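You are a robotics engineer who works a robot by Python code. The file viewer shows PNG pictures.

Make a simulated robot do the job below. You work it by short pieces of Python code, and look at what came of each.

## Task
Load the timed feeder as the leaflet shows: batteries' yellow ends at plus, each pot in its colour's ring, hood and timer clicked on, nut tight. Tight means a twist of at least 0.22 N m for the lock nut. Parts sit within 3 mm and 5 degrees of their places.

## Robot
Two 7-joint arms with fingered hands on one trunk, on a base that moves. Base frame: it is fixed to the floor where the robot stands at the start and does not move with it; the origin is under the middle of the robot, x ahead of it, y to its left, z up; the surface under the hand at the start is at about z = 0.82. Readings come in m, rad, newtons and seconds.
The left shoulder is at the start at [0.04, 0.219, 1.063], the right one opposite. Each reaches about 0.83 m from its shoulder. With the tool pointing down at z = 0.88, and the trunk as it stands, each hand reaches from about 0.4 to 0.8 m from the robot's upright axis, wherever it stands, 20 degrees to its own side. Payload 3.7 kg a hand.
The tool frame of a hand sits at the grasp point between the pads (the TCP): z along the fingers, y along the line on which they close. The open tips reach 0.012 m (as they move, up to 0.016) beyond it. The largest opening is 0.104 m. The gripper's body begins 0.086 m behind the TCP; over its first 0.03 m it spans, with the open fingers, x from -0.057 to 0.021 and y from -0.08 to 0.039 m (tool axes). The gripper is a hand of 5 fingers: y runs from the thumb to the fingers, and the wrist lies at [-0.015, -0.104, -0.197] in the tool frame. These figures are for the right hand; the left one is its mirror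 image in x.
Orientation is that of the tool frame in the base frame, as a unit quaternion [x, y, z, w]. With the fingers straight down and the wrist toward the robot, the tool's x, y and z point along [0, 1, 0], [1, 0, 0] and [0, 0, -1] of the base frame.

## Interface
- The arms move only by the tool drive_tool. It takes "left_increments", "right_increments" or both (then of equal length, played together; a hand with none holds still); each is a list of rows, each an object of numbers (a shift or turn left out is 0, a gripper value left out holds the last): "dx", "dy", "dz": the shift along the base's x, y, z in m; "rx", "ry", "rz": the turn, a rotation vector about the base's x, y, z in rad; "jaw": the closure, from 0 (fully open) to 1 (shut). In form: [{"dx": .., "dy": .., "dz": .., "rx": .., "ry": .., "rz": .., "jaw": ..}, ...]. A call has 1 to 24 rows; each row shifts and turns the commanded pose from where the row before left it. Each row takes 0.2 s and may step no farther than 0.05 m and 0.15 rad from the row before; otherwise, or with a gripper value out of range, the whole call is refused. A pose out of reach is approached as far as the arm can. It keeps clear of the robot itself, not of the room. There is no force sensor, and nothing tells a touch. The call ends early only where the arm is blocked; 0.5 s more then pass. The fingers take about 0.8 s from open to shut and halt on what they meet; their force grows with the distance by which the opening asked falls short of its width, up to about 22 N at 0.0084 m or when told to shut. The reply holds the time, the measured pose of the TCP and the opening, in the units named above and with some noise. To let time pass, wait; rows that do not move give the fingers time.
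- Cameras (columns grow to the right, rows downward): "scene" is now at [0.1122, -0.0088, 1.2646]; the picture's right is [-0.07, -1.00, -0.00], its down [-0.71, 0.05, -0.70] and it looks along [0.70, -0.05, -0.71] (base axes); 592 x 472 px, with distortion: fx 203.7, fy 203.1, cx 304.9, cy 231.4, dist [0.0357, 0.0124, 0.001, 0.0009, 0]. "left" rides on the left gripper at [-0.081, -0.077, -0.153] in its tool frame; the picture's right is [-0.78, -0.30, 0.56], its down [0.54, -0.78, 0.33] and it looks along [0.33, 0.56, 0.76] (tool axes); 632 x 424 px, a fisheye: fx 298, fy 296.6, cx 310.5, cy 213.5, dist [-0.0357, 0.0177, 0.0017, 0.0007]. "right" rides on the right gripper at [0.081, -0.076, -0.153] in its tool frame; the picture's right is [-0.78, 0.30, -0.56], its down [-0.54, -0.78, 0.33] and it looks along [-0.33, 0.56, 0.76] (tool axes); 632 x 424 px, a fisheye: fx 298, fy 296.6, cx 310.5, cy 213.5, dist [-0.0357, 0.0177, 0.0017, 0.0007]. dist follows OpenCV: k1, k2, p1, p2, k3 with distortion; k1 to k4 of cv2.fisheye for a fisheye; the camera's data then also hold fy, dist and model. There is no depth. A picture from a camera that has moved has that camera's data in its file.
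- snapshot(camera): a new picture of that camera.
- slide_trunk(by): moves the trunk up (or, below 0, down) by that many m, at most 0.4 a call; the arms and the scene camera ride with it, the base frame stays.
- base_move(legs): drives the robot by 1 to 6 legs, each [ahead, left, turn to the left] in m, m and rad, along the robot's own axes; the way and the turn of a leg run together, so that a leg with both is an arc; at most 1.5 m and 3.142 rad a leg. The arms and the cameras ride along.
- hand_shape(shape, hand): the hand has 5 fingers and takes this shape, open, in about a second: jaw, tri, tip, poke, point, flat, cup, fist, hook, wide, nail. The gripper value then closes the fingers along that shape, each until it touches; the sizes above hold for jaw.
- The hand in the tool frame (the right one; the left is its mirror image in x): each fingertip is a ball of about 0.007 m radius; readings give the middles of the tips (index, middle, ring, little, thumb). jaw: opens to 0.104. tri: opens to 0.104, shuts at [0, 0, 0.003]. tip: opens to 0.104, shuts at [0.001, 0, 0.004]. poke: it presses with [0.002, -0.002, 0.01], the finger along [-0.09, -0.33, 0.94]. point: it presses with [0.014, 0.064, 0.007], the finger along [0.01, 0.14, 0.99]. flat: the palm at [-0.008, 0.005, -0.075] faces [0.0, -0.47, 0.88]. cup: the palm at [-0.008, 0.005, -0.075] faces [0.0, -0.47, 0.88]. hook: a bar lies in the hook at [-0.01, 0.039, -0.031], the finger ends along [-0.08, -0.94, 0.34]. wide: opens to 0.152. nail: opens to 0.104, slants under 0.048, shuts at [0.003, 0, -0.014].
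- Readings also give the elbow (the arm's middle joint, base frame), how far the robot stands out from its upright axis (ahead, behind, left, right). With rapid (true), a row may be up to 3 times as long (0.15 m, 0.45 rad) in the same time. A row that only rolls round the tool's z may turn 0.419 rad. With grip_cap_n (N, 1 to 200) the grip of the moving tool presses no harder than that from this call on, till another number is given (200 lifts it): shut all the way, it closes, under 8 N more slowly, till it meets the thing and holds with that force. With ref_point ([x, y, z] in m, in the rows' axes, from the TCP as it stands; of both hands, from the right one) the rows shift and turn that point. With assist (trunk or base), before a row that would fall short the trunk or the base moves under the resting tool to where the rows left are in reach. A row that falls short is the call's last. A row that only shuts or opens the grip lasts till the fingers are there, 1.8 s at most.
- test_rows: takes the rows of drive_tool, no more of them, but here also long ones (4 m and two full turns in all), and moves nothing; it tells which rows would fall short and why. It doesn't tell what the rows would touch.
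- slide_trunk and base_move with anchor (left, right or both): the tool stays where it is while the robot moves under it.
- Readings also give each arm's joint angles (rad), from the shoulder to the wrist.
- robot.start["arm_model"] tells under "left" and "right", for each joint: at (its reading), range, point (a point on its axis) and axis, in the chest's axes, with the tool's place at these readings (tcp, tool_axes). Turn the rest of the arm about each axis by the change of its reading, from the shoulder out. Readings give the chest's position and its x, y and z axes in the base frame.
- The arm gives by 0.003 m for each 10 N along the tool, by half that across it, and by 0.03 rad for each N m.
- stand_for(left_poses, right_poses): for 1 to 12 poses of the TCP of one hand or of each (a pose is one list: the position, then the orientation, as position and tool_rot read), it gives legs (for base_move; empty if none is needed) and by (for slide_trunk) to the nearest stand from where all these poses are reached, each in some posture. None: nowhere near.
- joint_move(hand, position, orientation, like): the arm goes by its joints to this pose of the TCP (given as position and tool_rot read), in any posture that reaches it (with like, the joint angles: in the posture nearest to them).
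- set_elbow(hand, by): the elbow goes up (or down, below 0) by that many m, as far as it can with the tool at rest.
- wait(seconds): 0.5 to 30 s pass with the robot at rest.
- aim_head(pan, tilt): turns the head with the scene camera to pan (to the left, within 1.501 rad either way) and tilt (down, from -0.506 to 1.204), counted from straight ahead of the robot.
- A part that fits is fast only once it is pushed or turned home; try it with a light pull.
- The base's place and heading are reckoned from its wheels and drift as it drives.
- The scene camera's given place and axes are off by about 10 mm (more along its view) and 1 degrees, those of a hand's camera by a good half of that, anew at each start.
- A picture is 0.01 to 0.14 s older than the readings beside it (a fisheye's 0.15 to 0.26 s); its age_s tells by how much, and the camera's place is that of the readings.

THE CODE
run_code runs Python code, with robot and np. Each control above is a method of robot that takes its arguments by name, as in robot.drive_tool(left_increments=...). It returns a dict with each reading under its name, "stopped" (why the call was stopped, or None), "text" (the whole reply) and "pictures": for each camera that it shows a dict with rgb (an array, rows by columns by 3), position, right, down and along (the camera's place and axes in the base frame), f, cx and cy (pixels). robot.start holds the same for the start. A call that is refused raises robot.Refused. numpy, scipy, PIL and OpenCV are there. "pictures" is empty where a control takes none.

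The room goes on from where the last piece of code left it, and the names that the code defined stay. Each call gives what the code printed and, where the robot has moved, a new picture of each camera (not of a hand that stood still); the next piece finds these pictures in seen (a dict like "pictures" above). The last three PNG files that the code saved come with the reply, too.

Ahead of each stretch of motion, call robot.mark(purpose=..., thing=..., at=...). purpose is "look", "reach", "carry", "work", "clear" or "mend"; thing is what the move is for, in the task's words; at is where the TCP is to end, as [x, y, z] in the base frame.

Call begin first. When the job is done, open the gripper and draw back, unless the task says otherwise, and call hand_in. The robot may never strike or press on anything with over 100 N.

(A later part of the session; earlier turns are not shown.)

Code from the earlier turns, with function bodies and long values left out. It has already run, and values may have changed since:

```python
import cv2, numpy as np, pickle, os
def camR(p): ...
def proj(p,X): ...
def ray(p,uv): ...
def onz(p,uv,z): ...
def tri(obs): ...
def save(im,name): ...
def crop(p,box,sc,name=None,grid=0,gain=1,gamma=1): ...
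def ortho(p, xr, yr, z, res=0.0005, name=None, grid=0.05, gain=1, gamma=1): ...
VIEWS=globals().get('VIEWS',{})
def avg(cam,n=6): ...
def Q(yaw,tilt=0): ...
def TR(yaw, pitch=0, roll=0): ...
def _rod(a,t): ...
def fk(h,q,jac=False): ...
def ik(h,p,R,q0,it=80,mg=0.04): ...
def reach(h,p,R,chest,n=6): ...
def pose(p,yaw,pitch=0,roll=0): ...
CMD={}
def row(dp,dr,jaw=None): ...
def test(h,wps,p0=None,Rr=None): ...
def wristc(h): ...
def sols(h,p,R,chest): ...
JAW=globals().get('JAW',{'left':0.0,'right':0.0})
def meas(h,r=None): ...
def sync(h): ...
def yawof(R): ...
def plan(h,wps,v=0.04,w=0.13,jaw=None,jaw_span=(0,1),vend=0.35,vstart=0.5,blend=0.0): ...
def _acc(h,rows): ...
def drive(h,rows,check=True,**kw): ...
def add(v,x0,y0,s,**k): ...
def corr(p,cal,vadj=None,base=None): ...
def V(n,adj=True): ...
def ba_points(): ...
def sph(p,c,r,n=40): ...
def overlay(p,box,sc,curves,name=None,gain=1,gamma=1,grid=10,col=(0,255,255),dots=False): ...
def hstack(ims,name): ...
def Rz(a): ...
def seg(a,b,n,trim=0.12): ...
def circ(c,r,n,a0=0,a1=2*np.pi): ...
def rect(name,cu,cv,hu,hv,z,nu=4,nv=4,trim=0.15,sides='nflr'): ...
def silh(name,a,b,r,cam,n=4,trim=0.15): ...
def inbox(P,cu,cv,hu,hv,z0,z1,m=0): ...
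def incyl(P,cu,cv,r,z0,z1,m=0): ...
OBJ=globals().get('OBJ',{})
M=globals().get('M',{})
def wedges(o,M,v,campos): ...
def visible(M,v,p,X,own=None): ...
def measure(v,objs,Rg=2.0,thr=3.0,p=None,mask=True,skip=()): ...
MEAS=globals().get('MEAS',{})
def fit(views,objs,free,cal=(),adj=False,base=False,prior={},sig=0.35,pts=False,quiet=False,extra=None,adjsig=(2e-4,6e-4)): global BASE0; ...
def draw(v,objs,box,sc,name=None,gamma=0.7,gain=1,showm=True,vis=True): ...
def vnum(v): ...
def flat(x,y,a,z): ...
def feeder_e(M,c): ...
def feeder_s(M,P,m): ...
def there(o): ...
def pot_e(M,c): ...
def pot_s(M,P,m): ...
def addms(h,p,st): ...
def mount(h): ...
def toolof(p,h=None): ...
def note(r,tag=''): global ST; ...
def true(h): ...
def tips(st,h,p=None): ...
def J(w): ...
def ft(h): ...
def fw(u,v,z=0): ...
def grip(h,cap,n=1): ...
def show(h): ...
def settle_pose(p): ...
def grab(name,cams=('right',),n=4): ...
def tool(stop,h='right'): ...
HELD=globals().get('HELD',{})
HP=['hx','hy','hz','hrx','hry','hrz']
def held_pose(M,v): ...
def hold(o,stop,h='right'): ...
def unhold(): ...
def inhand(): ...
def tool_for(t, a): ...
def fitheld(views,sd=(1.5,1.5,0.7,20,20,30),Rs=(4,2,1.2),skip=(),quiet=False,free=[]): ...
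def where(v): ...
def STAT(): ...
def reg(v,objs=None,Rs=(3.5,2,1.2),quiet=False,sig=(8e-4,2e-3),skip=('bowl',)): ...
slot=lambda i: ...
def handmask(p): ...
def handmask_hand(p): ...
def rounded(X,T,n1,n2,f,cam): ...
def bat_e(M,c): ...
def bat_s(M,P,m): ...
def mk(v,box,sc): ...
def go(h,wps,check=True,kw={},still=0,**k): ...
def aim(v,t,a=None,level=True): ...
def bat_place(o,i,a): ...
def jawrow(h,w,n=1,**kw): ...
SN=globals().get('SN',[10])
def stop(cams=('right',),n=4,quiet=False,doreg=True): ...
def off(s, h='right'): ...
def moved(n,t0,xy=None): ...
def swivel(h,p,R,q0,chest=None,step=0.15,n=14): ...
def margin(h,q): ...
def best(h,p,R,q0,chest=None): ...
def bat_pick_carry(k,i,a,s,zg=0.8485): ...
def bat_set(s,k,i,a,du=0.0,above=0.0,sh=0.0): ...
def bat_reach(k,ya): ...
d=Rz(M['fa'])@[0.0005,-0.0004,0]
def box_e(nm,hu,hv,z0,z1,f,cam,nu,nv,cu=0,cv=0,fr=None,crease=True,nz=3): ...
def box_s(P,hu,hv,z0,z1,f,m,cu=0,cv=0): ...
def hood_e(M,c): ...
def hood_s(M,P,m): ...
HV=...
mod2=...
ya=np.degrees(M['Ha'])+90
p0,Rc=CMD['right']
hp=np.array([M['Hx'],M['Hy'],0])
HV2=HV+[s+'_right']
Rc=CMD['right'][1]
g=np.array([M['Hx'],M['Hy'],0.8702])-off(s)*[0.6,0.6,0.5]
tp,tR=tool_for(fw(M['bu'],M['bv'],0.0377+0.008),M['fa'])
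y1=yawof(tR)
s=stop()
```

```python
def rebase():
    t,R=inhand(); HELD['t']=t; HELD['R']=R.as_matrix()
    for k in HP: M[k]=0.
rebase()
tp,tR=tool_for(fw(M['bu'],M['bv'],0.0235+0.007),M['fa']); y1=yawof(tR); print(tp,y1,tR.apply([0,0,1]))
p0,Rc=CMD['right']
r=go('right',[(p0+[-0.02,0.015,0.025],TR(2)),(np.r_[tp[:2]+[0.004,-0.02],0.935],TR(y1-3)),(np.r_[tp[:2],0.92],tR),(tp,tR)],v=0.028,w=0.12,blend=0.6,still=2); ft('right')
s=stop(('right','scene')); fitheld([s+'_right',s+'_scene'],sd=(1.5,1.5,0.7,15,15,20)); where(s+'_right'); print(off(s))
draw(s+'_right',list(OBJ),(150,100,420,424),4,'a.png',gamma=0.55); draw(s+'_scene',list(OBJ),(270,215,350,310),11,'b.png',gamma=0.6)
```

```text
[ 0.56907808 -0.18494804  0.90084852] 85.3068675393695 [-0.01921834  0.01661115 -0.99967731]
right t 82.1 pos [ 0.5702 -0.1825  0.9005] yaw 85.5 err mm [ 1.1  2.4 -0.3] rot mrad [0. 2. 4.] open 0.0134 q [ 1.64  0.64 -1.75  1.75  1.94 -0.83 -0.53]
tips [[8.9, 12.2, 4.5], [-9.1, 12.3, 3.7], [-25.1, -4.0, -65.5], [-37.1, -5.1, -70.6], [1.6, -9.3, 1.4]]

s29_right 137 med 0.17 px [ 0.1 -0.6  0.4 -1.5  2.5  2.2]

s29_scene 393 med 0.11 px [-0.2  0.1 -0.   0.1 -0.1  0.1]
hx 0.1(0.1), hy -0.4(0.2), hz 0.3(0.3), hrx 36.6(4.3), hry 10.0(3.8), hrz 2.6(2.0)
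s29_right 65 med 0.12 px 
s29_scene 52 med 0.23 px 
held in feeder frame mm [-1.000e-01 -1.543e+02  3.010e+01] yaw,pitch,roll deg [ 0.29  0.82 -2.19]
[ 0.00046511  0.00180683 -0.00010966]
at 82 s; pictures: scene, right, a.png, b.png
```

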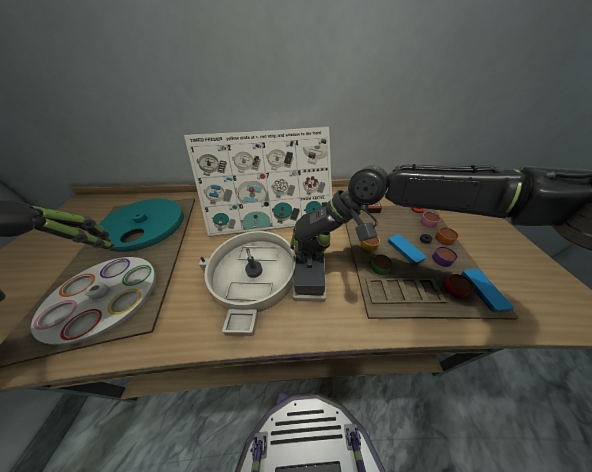

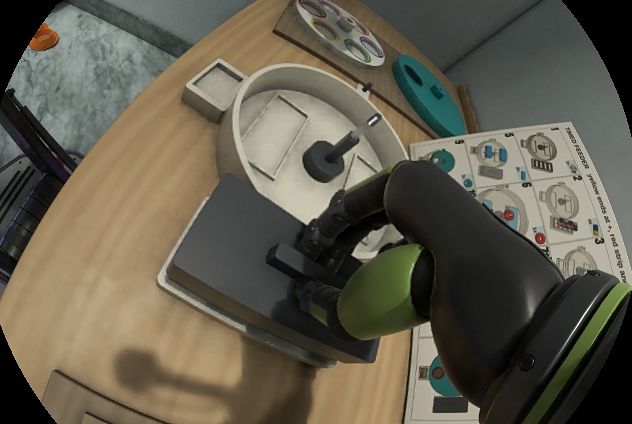

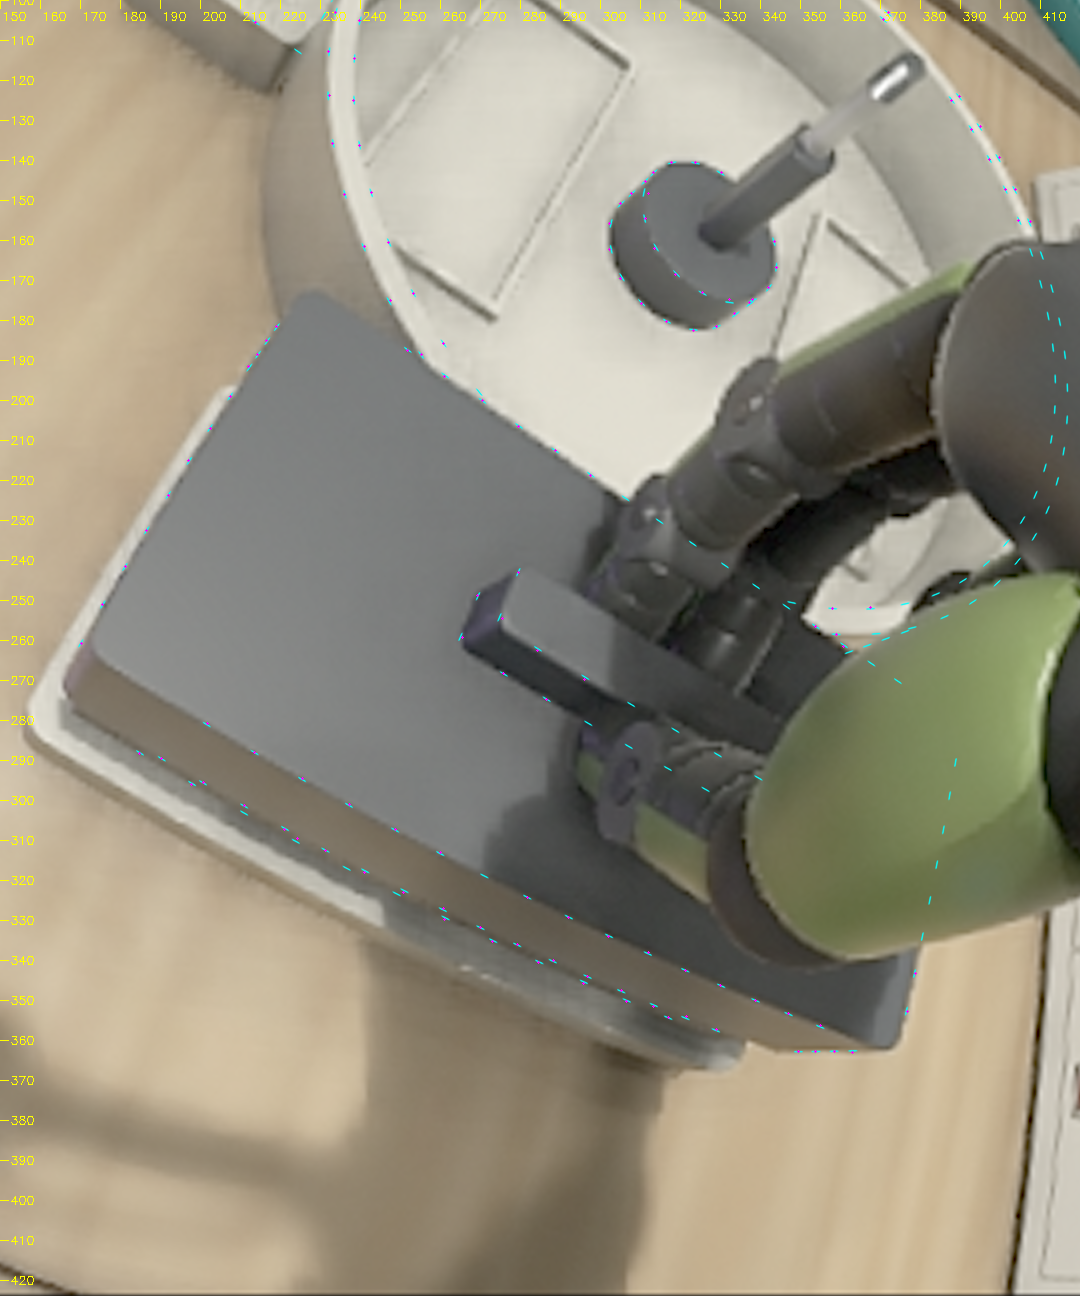

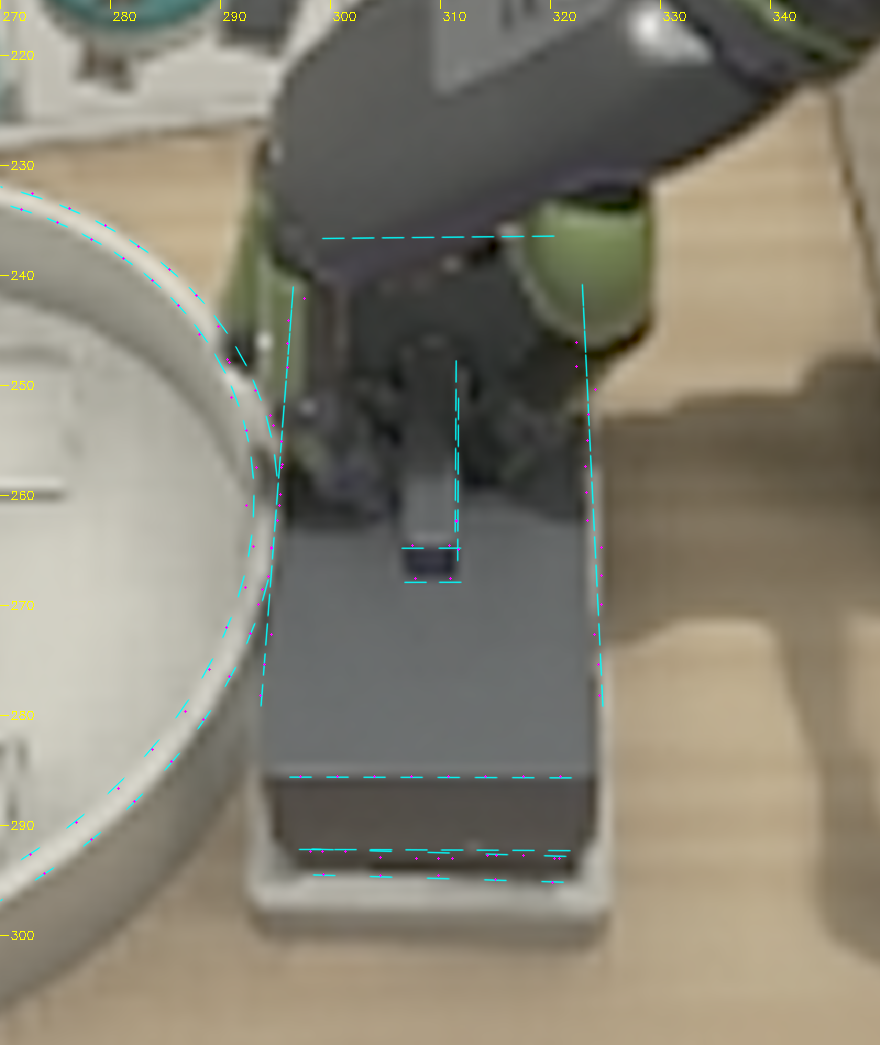

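```python
tp,tR=aim(s+'_right',fw(M['bu'],M['bv'],0.027),M['fa']); print(tp-CMD['right'][0])
r=go('right',[(tp,tR),(tp-[0,0,0.0075],tR)],v=0.003,w=0.025,still=2); ft('right')
s=stop(('right','scene')); fitheld([s+'_right',s+'_scene'],sd=(1.5,1.5,1,25,15,20)); where(s+'_right'); print(off(s))
draw(s+'_right',list(OBJ),(150,100,420,424),4,'a.png',gamma=0.55)
```

```text
[-0.0008979  -0.00295099 -0.00312709]
right t 84.0 pos [ 0.5688 -0.1861  0.8905] yaw 85.1 err mm [0.6 1.8 0.3] rot mrad [-5.  1.  1.] open 0.0133 q [ 1.61  0.67 -1.75  1.78  1.92 -0.78 -0.54]
tips [[8.9, 12.2, 4.5], [-9.1, 12.3, 3.7], [-25.1, -4.0, -65.5], [-37.1, -5.1, -70.6], [1.6, -9.3, 1.4]]

s30_right 134 med 0.14 px [ 0.5 -0.8  0.6 -1.2  1.3  0.5]

s30_scene 352 med 0.11 px [-0.2  0.2 -0.   0.  -0.1  0.1]
hx 0.3(0.1), hy -0.2(0.2), hz 0.5(0.3), hrx 32.1(4.5), hry 10.5(4.0), hrz 2.0(2.0)
s30_right 66 med 0.14 px 
s30_scene 51 med 0.24 px 
held in feeder frame mm [   0.3 -156.1   20.2] yaw,pitch,roll deg [-0.29 -0.19  0.04]
[0.00084008 0.0013121  0.0007089 ]
at 84 s; pictures: scene, right, a.png
```

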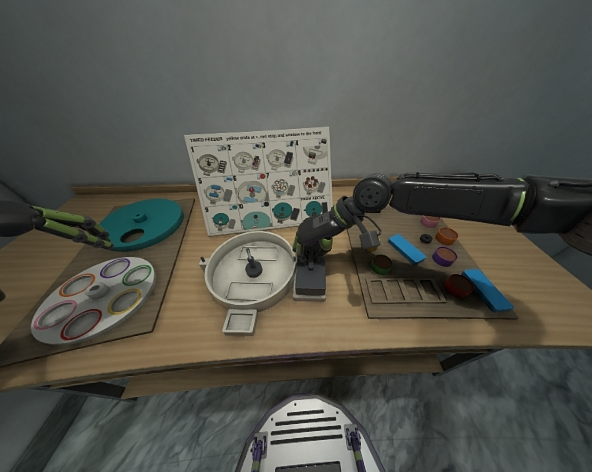

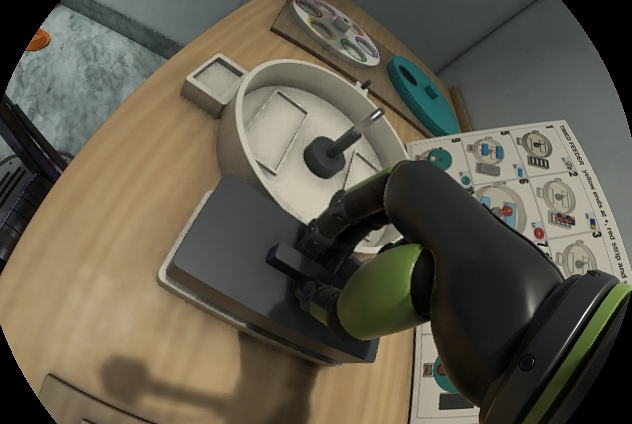

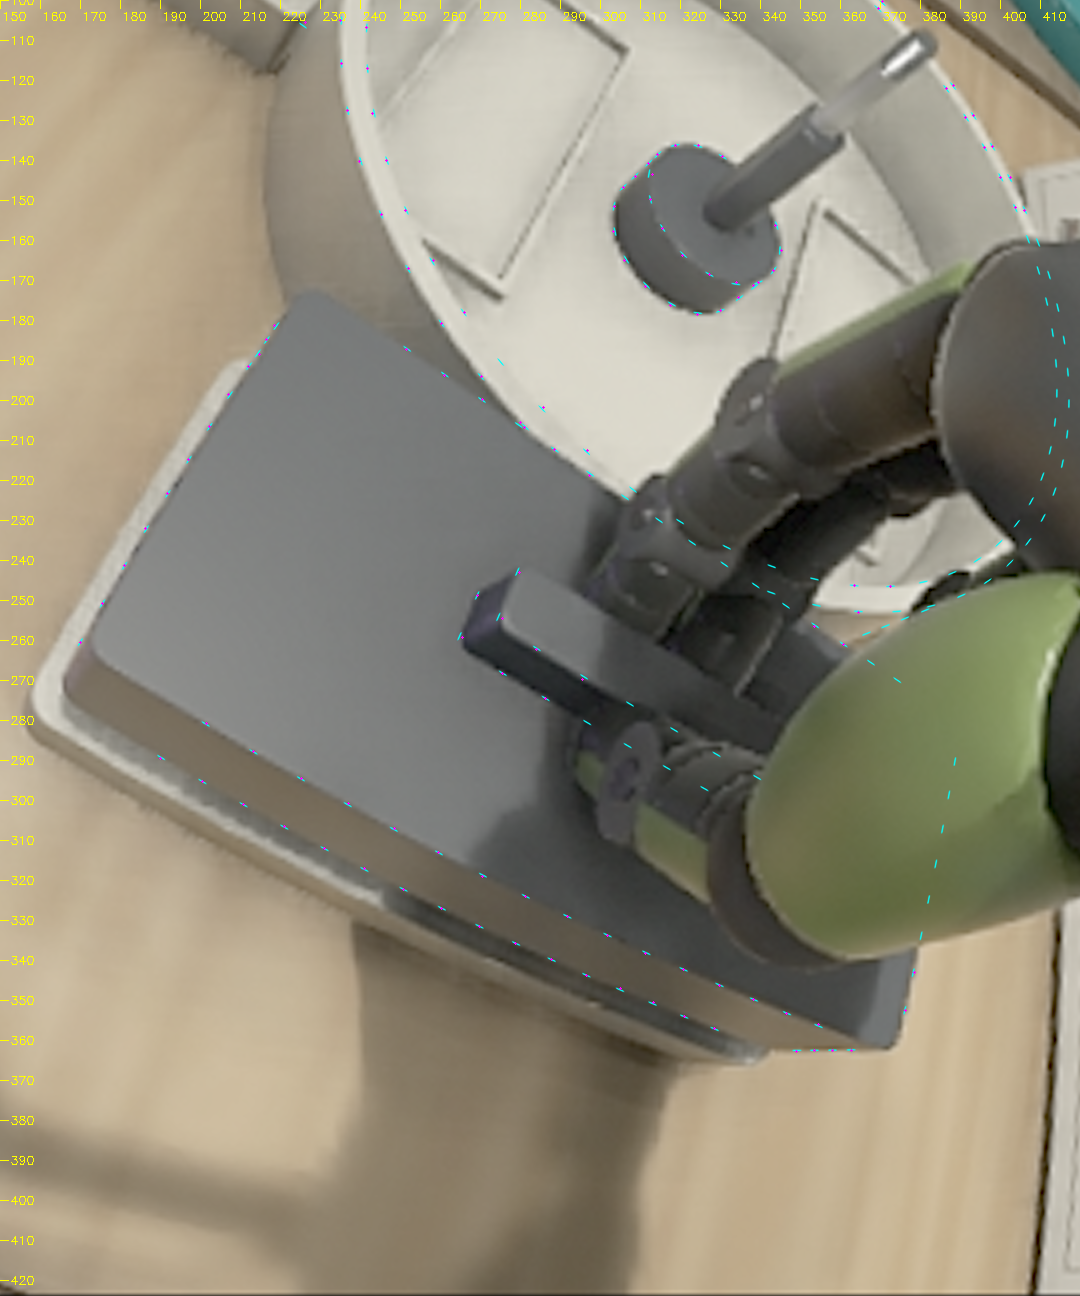

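```python
p0,Rc=CMD['right']
robot.mark(purpose='work',thing='hood',at=[float(x) for x in p0-[0,0,0.012]])
r=go('right',[(p0-[0,0,0.013],Rc)],v=0.004,still=2); ft('right')
s=stop(('right','scene')); fitheld([s+'_right',s+'_scene'],sd=(1.5,1.5,3,25,15,20)); where(s+'_right'); print(off(s))
draw(s+'_right',list(OBJ),(150,100,420,424),4,'a.png',gamma=0.55)
```

```text
right t 85.4 pos [ 0.568  -0.1867  0.8819] yaw 85.1 err mm [-0.2  1.2  4.7] rot mrad [-5. -1.  1.] open 0.0133 q [ 1.6   0.66 -1.76  1.78  1.9  -0.76 -0.55]
tips [[8.9, 12.2, 4.5], [-9.1, 12.3, 3.7], [-25.1, -4.0, -65.5], [-37.1, -5.1, -70.6], [1.6, -9.3, 1.4]]

s31_right 132 med 0.14 px [ 0.7 -0.6  0.8 -0.5  1.1  0. ]

s31_scene 338 med 0.11 px [-0.4  0.2 -0.2  0.  -0.5  0.2]
hx 0.4(0.1), hy -0.4(0.1), hz 0.3(0.3), hrx 36.6(4.4), hry 6.0(4.1), hrz 1.9(2.0)
s31_right 63 med 0.13 px 
s31_scene 51 med 0.22 px 
held in feeder frame mm [  -0.2 -156.2   11.9] yaw,pitch,roll deg [-0.32 -0.48 -0.19]
[0.00038095 0.00140745 0.0052871 ]
at 85 s; pictures: scene, right, a.png
```

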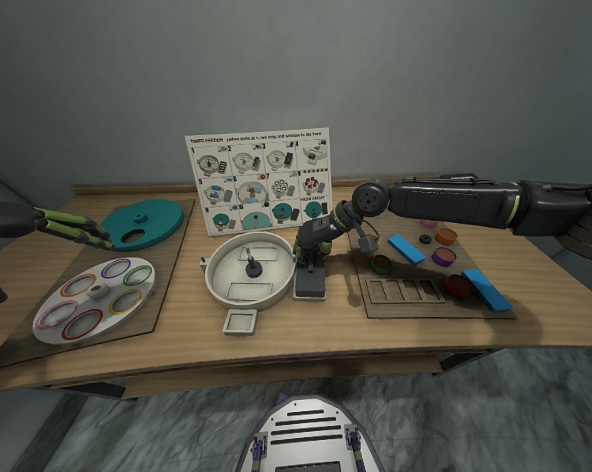

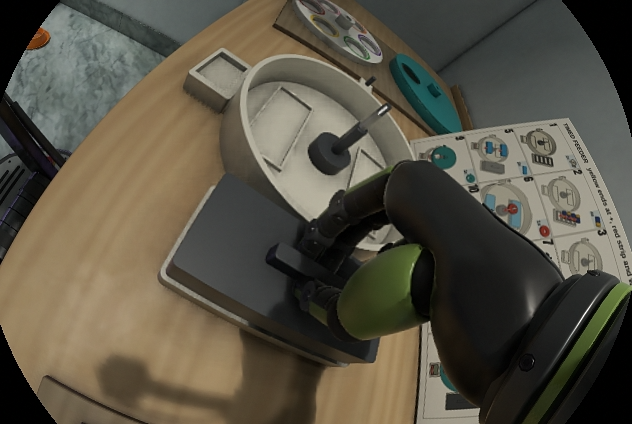

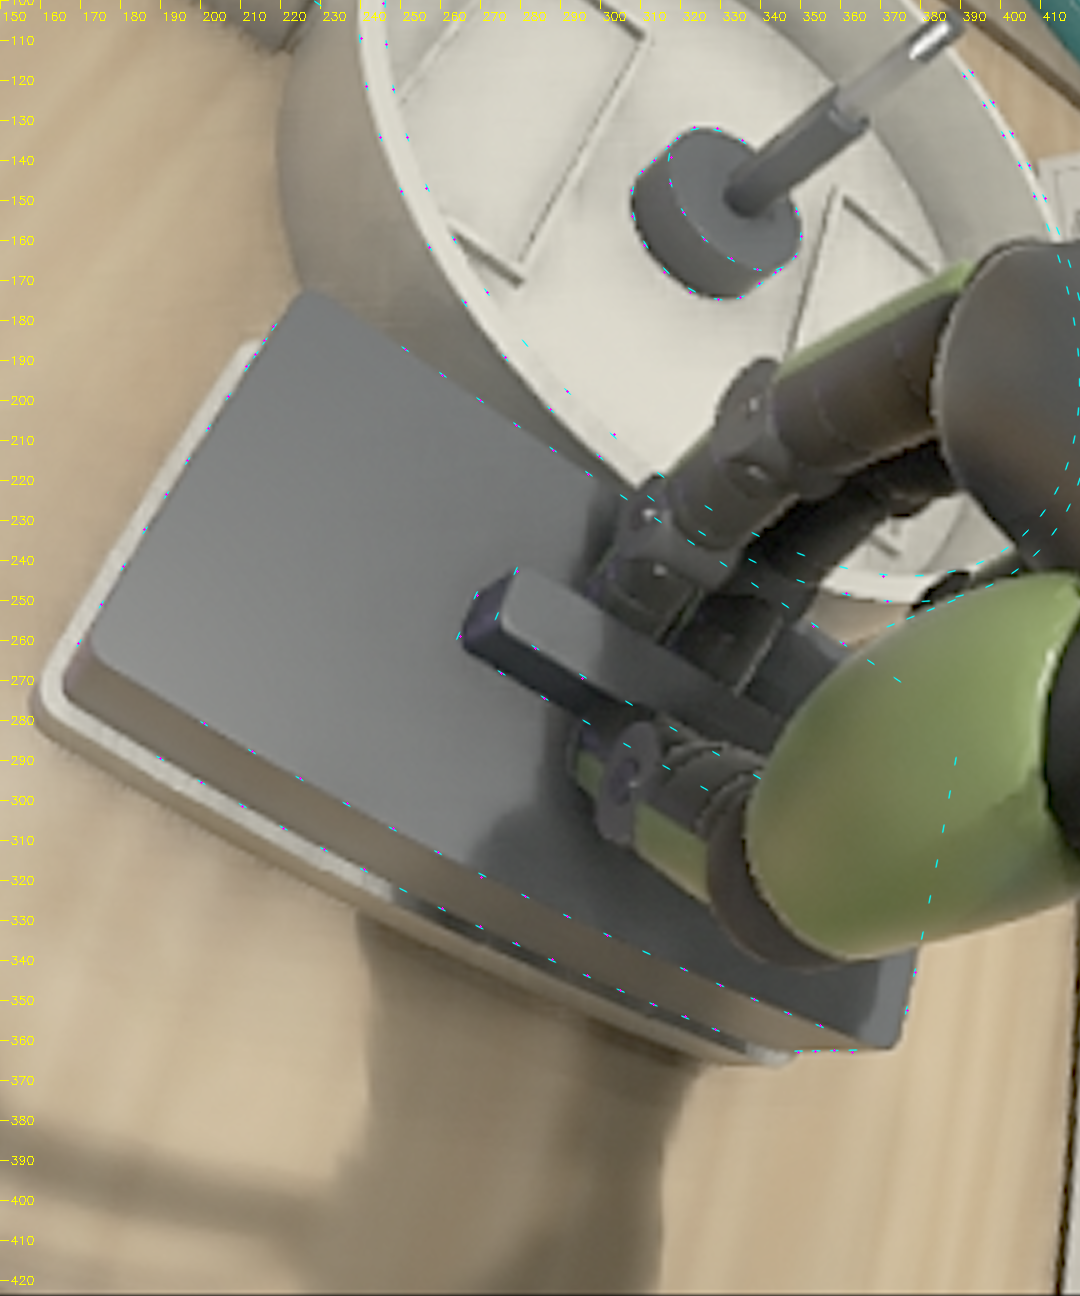

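```python
r=drive('right',[row((0,0,-0.0025),(0,0,0)),row((0,0,0),(0,0,0))]); zp=ST['right_position'][2]
r=drive('right',[row((0,0,0.004),(0,0,0)),row((0,0,0.0035),(0,0,0)),row((0,0,0.002),(0,0,0))]+[row((0,0,0),(0,0,0))]*2); ft('right')
s=stop(('right',)); fitheld([s+'_right'],sd=(1.5,1.5,3,25,15,20)); where(s+'_right'); print(off(s))
hstack([crop(VIEWS['s31_right'],(150,170,290,340),5,gamma=0.6,grid=10),crop(VIEWS[s+'_right'],(150,170,290,340),5,gamma=0.6,grid=10)],'a.png')
```

```text
right t 86.0 pos [ 0.568  -0.1867  0.8819] yaw 85.1 err mm [-0.2  1.2  7.2] rot mrad [-5. -1.  1.] open 0.0133 q [ 1.59  0.66 -1.76  1.77  1.9  -0.76 -0.55]
right t 87.1 pos [ 0.568  -0.1867  0.8824] yaw 85.1 err mm [-0.2  1.2 -1.8] rot mrad [-1.  4.  1.] open 0.0131 q [ 1.59  0.67 -1.76  1.78  1.91 -0.77 -0.55]
tips [[8.9, 12.2, 4.5], [-9.1, 12.3, 3.7], [-25.1, -4.0, -65.5], [-37.1, -5.1, -70.6], [1.6, -9.3, 1.4]]

s32_right 132 med 0.14 px [ 0.1 -0.6  0.5 -1.4  1.5  0.8]
hx 0.2(0.1), hy -0.7(0.2), hz 0.6(0.3), hrx 40.1(4.4), hry 3.4(4.2), hrz 3.2(2.1)
s32_right 64 med 0.14 px 
held in feeder frame mm [  -0.2 -156.3   12. ] yaw,pitch,roll deg [-0.3  -0.34 -0.25]
[ 0.00043734  0.0014401  -0.00125144]
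at 87 s; pictures: scene, a.png
```

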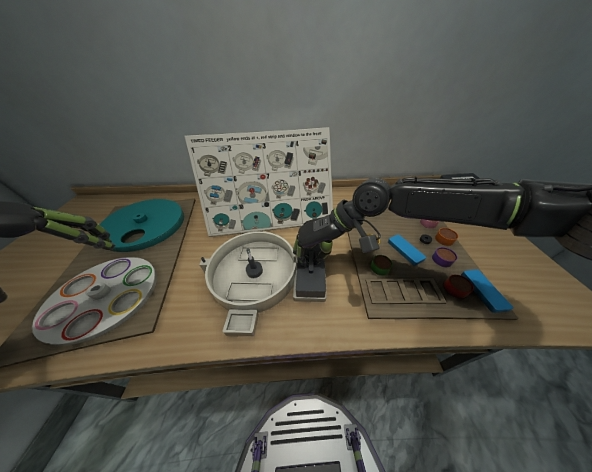

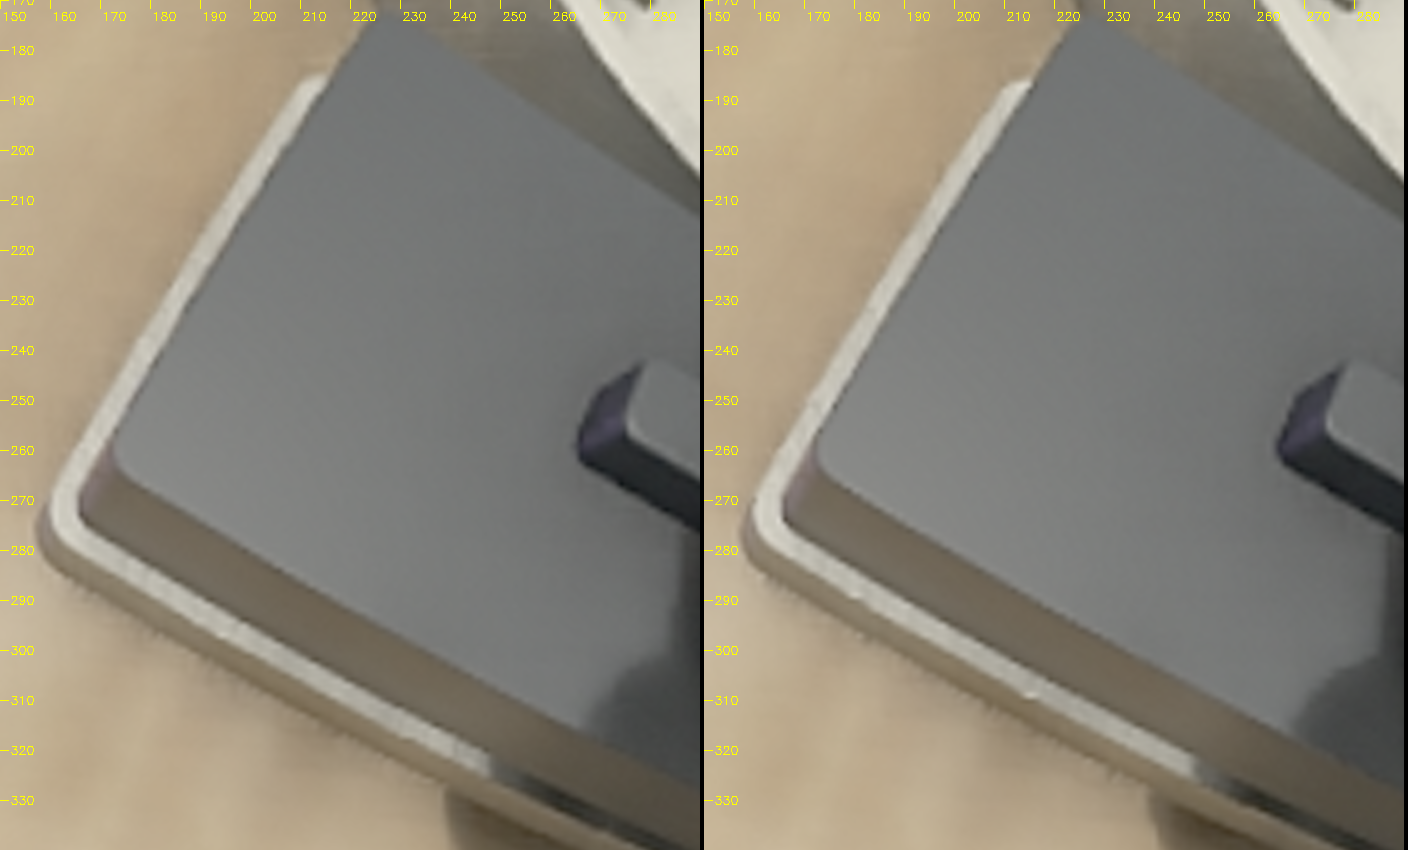

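```python
r=drive('right',[row((0,0,0.0015),(0,0,0))]+[row((0,0,0),(0,0,0))]*2); ft('right')
s=stop(('right',)); fitheld([s+'_right'],sd=(1.5,1.5,3,25,15,20)); where(s+'_right'); print(off(s))
hstack([crop(VIEWS['s31_right'],(150,170,290,340),5,gamma=0.6,grid=10),crop(VIEWS[s+'_right'],(150,170,290,340),5,gamma=0.6,grid=10)],'a.png')
mod3=r'''
def timer_e(M,c): return box_e('t',M['Tu'],M['Tv'],0,M['Th'],M['Tf'],c,5,7,nz=4,fr=M['Tr'],crease=False)|rect('lcd',M['Lc'],0,M['Lu'],M['Lv'],M['Th']+0.0003,3,7,0.15)|rect('red',M['Sc'],0,M['Su'],M['Sv'],M['Th']+0.0003,2,7,0.2)
def timer_s(M,P,m): return box_s(P,M['Tu'],M['Tv'],0,M['Th'],M['Tf'],m)
OBJ['timer']=dict(pose=flat('Tx','Ty','Ta',lambda M:M['z0']+M['zm']),edges=timer_e,solid=timer_s,views=there('timer'))
'''
exec(mod3)
print(tri([(V('s26_right'),(290.7,176.5)),(V('s1_right'),(203.8,101.5)),(V('s1_left'),(447+0.5,110))]))
print(tri([(V('s26_right'),(281,203)),(V('s1_right'),(196,110))]))
hstack([ortho(V('s26_right'),(0.77,0.85),(-0.47,-0.38),0.857,0.0002,grid=0.01,gamma=0.6),ortho(V('s28_right'),(0.77,0.85),(-0.47,-0.38),0.857,0.0002,grid=0.01,gamma=0.6),ortho(V('s1_right'),(0.77,0.85),(-0.47,-0.38),0.857,0.0002,grid=0.01,gamma=0.6)],'b.png')
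```

```text
right t 87.8 pos [ 0.5686 -0.1864  0.8828] yaw 85.1 err mm [ 0.4  1.5 -2.9] rot mrad [-1.  4.  1.] open 0.013 q [ 1.59  0.67 -1.76  1.78  1.91 -0.77 -0.55]
tips [[8.9, 12.2, 4.5], [-9.1, 12.3, 3.7], [-25.1, -4.0, -65.5], [-37.1, -5.1, -70.6], [1.6, -9.3, 1.4]]

s33_right 132 med 0.15 px [-0.1 -0.7  0.3 -1.2  1.8  0.8]
hx 0.2(0.1), hy -0.6(0.2), hz 0.9(0.3), hrx 39.0(4.4), hry 4.1(4.3), hrz 2.6(2.1)
s33_right 65 med 0.12 px 
held in feeder frame mm [-1.000e-01 -1.562e+02  1.190e+01] yaw,pitch,roll deg [-0.27 -0.28 -0.19]
[ 0.00051897  0.00148539 -0.00259719]
(array([ 0.83551976, -0.40745838,  0.8505379 ]), [array([-0.7, -2. ]), array([-0.2,  0.2]), array([ 0.8, -0.1])])
(array([ 0.80441176, -0.40831748,  0.85145291]), [array([ 0.3, -0.3]), array([-0.1,  0.1])])
at 88 s; pictures: scene, a.png, b.png
```

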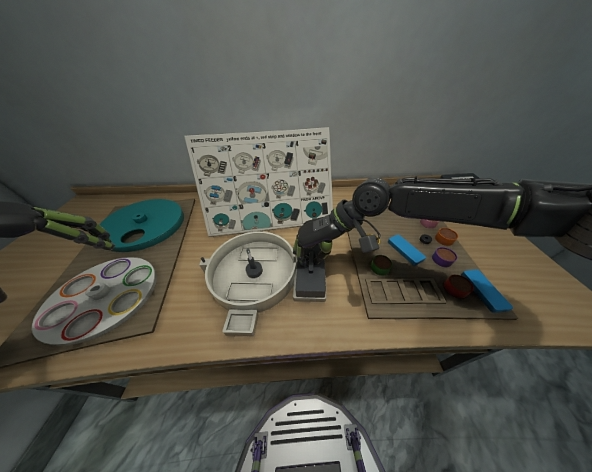

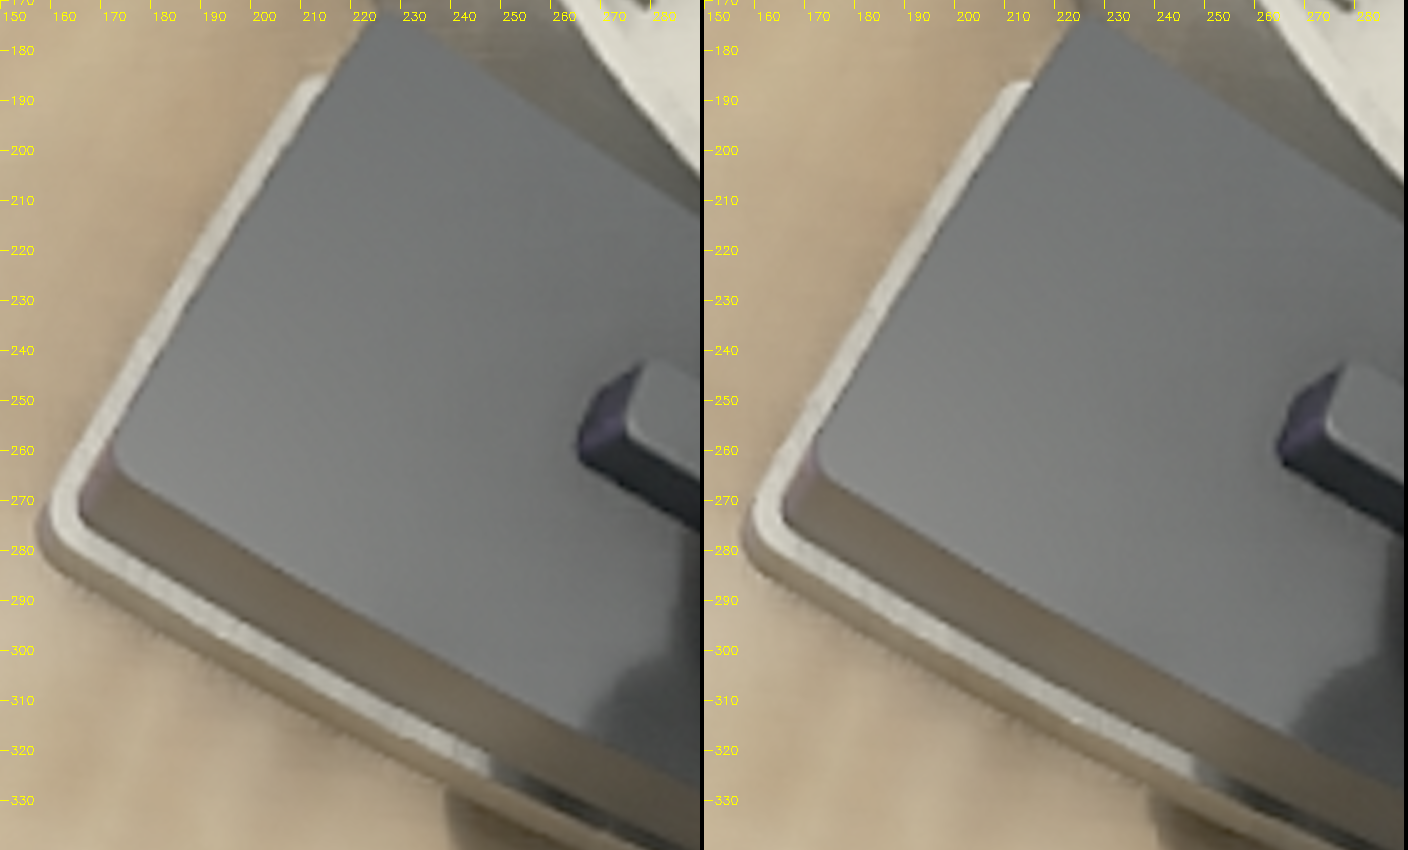

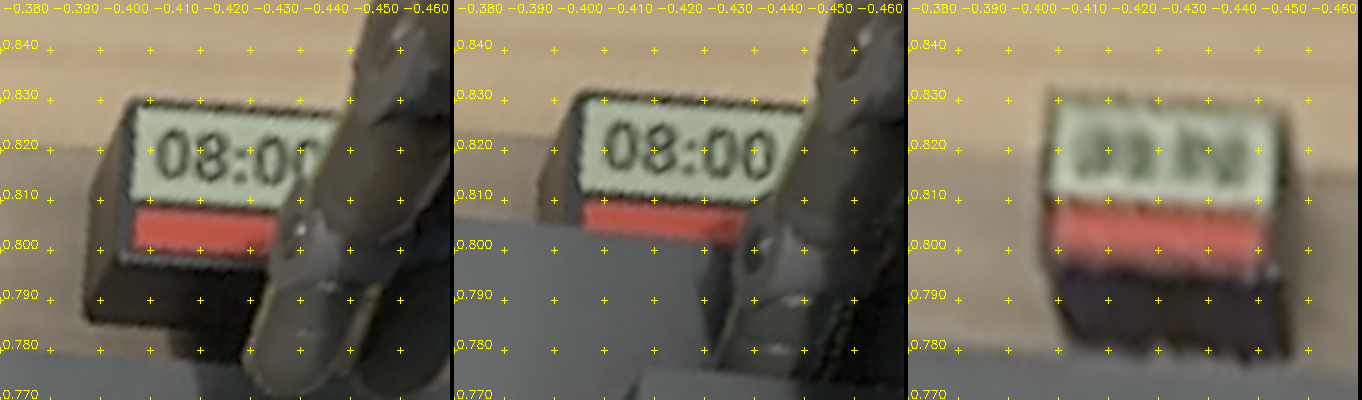

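```python
M.update(Tx=0.8185,Ty=-0.432,Ta=-0.045,Tu=0.017,Tv=0.025,Th=0.022,Tf=0.001,Tr=0.002,Lc=0.006,Lu=0.01,Lv=0.0225,Sc=-0.0095,Su=0.004,Sv=0.022)
TV=['s0_right','s1_right','s2_right','s26_right','s27_right','s28_right','s1_left','s1_scene','s0_scene']
for Rg in (3,2,1.5,1.0):
    for v in TV: MEAS[v]=measure(v,STAT(),Rg,skip=('bowl',))
    fit(TV,['timer'],['Tx','Ty','Ta','Tu','Tv','Th','Lc','Lu','Lv','Sc','Su','Sv'],quiet=Rg>1.1)
hstack([draw('s26_right',['timer'],(255,165,345,245),8,gamma=0.55),draw('s1_right',['timer'],(182,92,230,138),14,gamma=0.55)],'a.png')
print(TR(87.5,0,30).apply([-0.015,-0.1045,-0.197]),TR(87.5,0,-30).apply([-0.015,-0.1045,-0.197]))
q0=ST['right_joint angles']
for tl in (-28,-32,-36):
    print(tl,best('right',(M['Tx'],M['Ty'],0.85),TR(87.5,0,tl),q0),best('right',(M['Tx']-0.01,M['Ty'],0.89),TR(87.5,0,tl),q0))
    print('   ',best('right',fw(M['tu'],0,0.028),TR(84.4,0,tl),q0),best('right',fw(M['tu'],0,0.09),TR(84.4,0,tl),q0))
```

```text
Tx 817.6(0.1), Ty -430.0(0.1), Ta -73.2(4.7), Tu 16.1(0.1), Tv 24.8(0.1), Th 22.4(0.2), Lc 6.0(0.2), Lu 9.3(0.1), Lv 21.7(0.1), Sc -10.0(0.2), Su 6.2(0.1), Sv 20.7(0.2)
s0_right 60 med 0.10 px 
s1_right 70 med 0.23 px 
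s2_right 33 med 0.43 px 
s26_right 37 med 0.47 px 
s27_right 36 med 0.41 px 
s28_right 27 med 0.28 px 
s1_left 65 med 0.15 px 
s1_scene 57 med 0.23 px 
s0_scene 46 med 0.12 px 
[ 0.10682604 -0.10926368  0.163107  ] [-0.08998646 -0.10067066  0.178107  ]
-28 ('margin 0.52 (j4)', [1.37, 0.54, -1.45, 0.56, 2.2, -1.05, -1.93], 'elbow z 1.072', 'ok z', array([1.013, 1.106])) ('margin 0.71 (j4)', [1.2, 0.54, -0.73, 0.74, 1.53, -1.28, -1.73], 'elbow z 1.038', 'ok z', array([1.006, 1.138]))
    ('margin 0.37 (j4)', [1.69, -0.0, -1.98, 2.14, 0.57, -1.05, 0.92], 'elbow z 1.154', 'ok z', array([0.832, 1.286])) ('margin 0.33 (j4)', [2.09, -0.06, -2.01, 2.18, 0.75, -0.84, 1.11], 'elbow z 1.273', 'ok z', array([0.868, 1.358]))
-32 ('margin 0.67 (j4)', [1.35, 0.62, -1.44, 0.7, 2.19, -0.95, -1.93], 'elbow z 1.068', 'ok z', array([0.989, 1.11 ])) ('margin 0.82 (j4)', [1.18, 0.61, -0.83, 0.86, 1.63, -1.17, -1.73], 'elbow z 1.035', 'ok z', array([0.988, 1.139]))
    ('margin 0.36 (j4)', [1.66, -0.02, -1.98, 2.16, 0.5, -1.14, 0.92], 'elbow z 1.146', 'ok z', array([0.828, 1.27 ])) ('margin 0.31 (j4)', [2.07, -0.09, -2.0, 2.2, 0.7, -0.93, 1.13], 'elbow z 1.269', 'ok z', array([0.862, 1.352]))
-36 ('margin 0.78 (j4)', [1.0, 0.45, -0.37, 0.81, 1.27, -1.23, -1.88], 'elbow z 0.985', 'ok z', array([0.97, 1.11])) ('margin 0.92 (j4)', [1.13, 0.65, -0.82, 0.95, 1.64, -1.09, -1.73], 'elbow z 1.026', 'ok z', array([0.972, 1.146]))
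    ('margin 0.34 (j4)', [1.63, -0.05, -1.99, 2.17, 0.44, -1.22, 0.91], 'elbow z 1.137', 'ok z', array([0.824, 1.265])) ('margin 0.29 (j4)', [1.97, -0.08, -1.95, 2.22, 0.66, -1.09, 1.05], 'elbow z 1.240', 'ok z', array([0.856, 1.342]))
at 88 s; pictures: a.png
```

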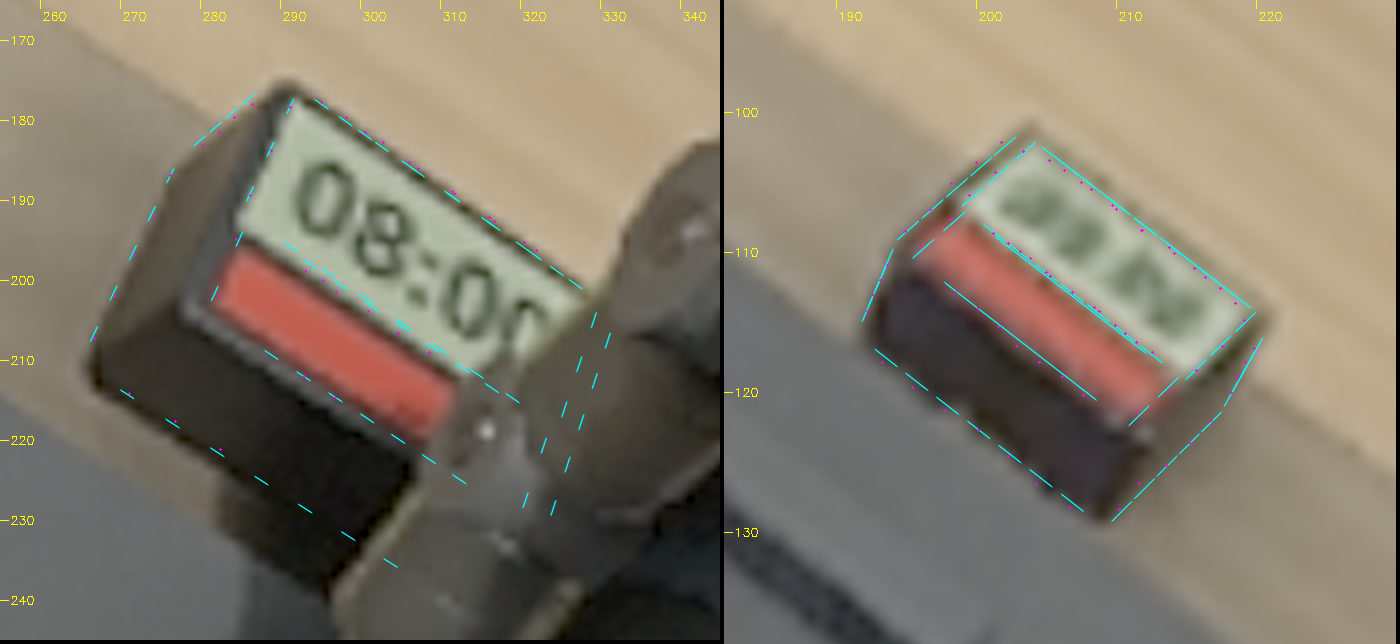

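```python
M.update(Tx=0.8183,Ty=-0.430,Ta=-0.065,Tu=0.017,Tv=0.025,Th=0.0222,Lc=0.0055,Lu=0.0095,Lv=0.022,Sc=-0.010,Su=0.0043,Sv=0.021)
l,e=where(s+'_right'); t=fw(M['bu'],M['bv']); M.update(iHx=t[0],iHy=t[1],iHa=M['fa']); n0=SN[0]+1
OBJ['inhood']=dict(pose=flat('iHx','iHy','iHa',lambda M:M['z0']+M['zb']),edges=hood_e,solid=hood_s,views=lambda v,n0=n0:vnum(v)>=n0); unhold()
p0,Rc=CMD['right']
robot.mark(purpose='clear',thing='hood',at=[float(p0[0]),float(p0[1]),0.94])
drive('right',[row((0,0,-0.002),(0,0,0)),row((0,0,0),(0,0,0),J(0.028)),row((0,0,0),(0,0,0)),row((0,0,0.002),(0,0,0))],check=False)
r=go('right',[(p0+[0,0,0.025],Rc),(np.array([0.585,-0.235,0.945]),TR(86,0,-6))],v=0.03,blend=0.4,vend=0.8)
robot.mark(purpose='reach',thing='timer',at=[M['Tx'],M['Ty'],0.85])
r=robot.hand_shape(shape='tip',hand='right'); note(r,'shape'); JAW['right']=0.0; ft('right'); show('right')
ya=90+np.degrees(M['Ta']); RT=TR(ya,0,-30); tpos=np.array([M['Tx'],M['Ty'],0])
r=go('right',[((0.67,-0.37,0.945),TR(ya,0,-20)),(tpos+[-0.015,0,0.915],RT),(tpos+[0,0,0.885],RT)],v=0.035,blend=0.8,jaw=J(0.064),jaw_span=(0,0.6),still=2); ft('right')
s=stop(('right','scene'))
for Rg in (3,2,1.3):
    MEAS[s+'_right']=measure(s+'_right',STAT(),Rg,skip=('bowl',))
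print(off(s)); draw(s+'_right',STAT(),(180,150,420,400),5,'a.png',gamma=0.55)
```

```text
held in feeder frame mm [-1.000e-01 -1.562e+02  1.190e+01] yaw,pitch,roll deg [-0.27 -0.28 -0.19]
right t 89.7 pos [ 0.5697 -0.1872  0.8854] yaw 85.1 err mm [ 1.5  0.7 -0.3] rot mrad [ 3. -2.  1.] open 0.0276 q [ 1.6   0.67 -1.75  1.78  1.91 -0.77 -0.55]
right t 91.0 pos [ 0.5862 -0.2324  0.9453] yaw 86.2 err mm [1.2 2.6 0.3] rot mrad [-0.  5.  4.] open 0.0273 q [ 1.74  0.77 -1.73  1.81  1.95 -0.9  -0.61]
tips [[0.6, 58.0, 2.4], [-8.8, -4.0, -44.2], [-24.4, -7.1, -55.5], [-36.0, -8.4, -61.5], [-0.6, -59.0, 2.0]]
right t 91.9 pos [ 0.5863 -0.2321  0.9449] yaw 86.2 err mm [ 1.3  2.9 -0.1] rot mrad [-0.  7.  4.] open 0.0927 q [ 1.74  0.77 -1.73  1.81  1.95 -0.9  -0.61]
right t 95.6 pos [ 0.8194 -0.428   0.8858] yaw 86.6 err mm [1.1 2.  0.8] rot mrad [-0.  2.  5.] open 0.0642 q [ 1.42  0.62 -1.44  0.73  2.13 -1.   -1.81]
tips [[0.8, 38.9, 3.5], [-9.5, -3.2, -46.2], [-24.4, -7.1, -55.5], [-36.1, -8.6, -60.5], [-0.7, -39.5, 2.6]]

s34_right 79 med 0.41 px [-0.5 -0.5 -1.   0.4  2.3 -1.3]

s34_scene 560 med 0.14 px [ 0.  -0.2  0.3  0.6  0.4  0.2]
[ 0.0005673   0.00122064 -0.00039121]
at 96 s; pictures: scene, right, a.png
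```

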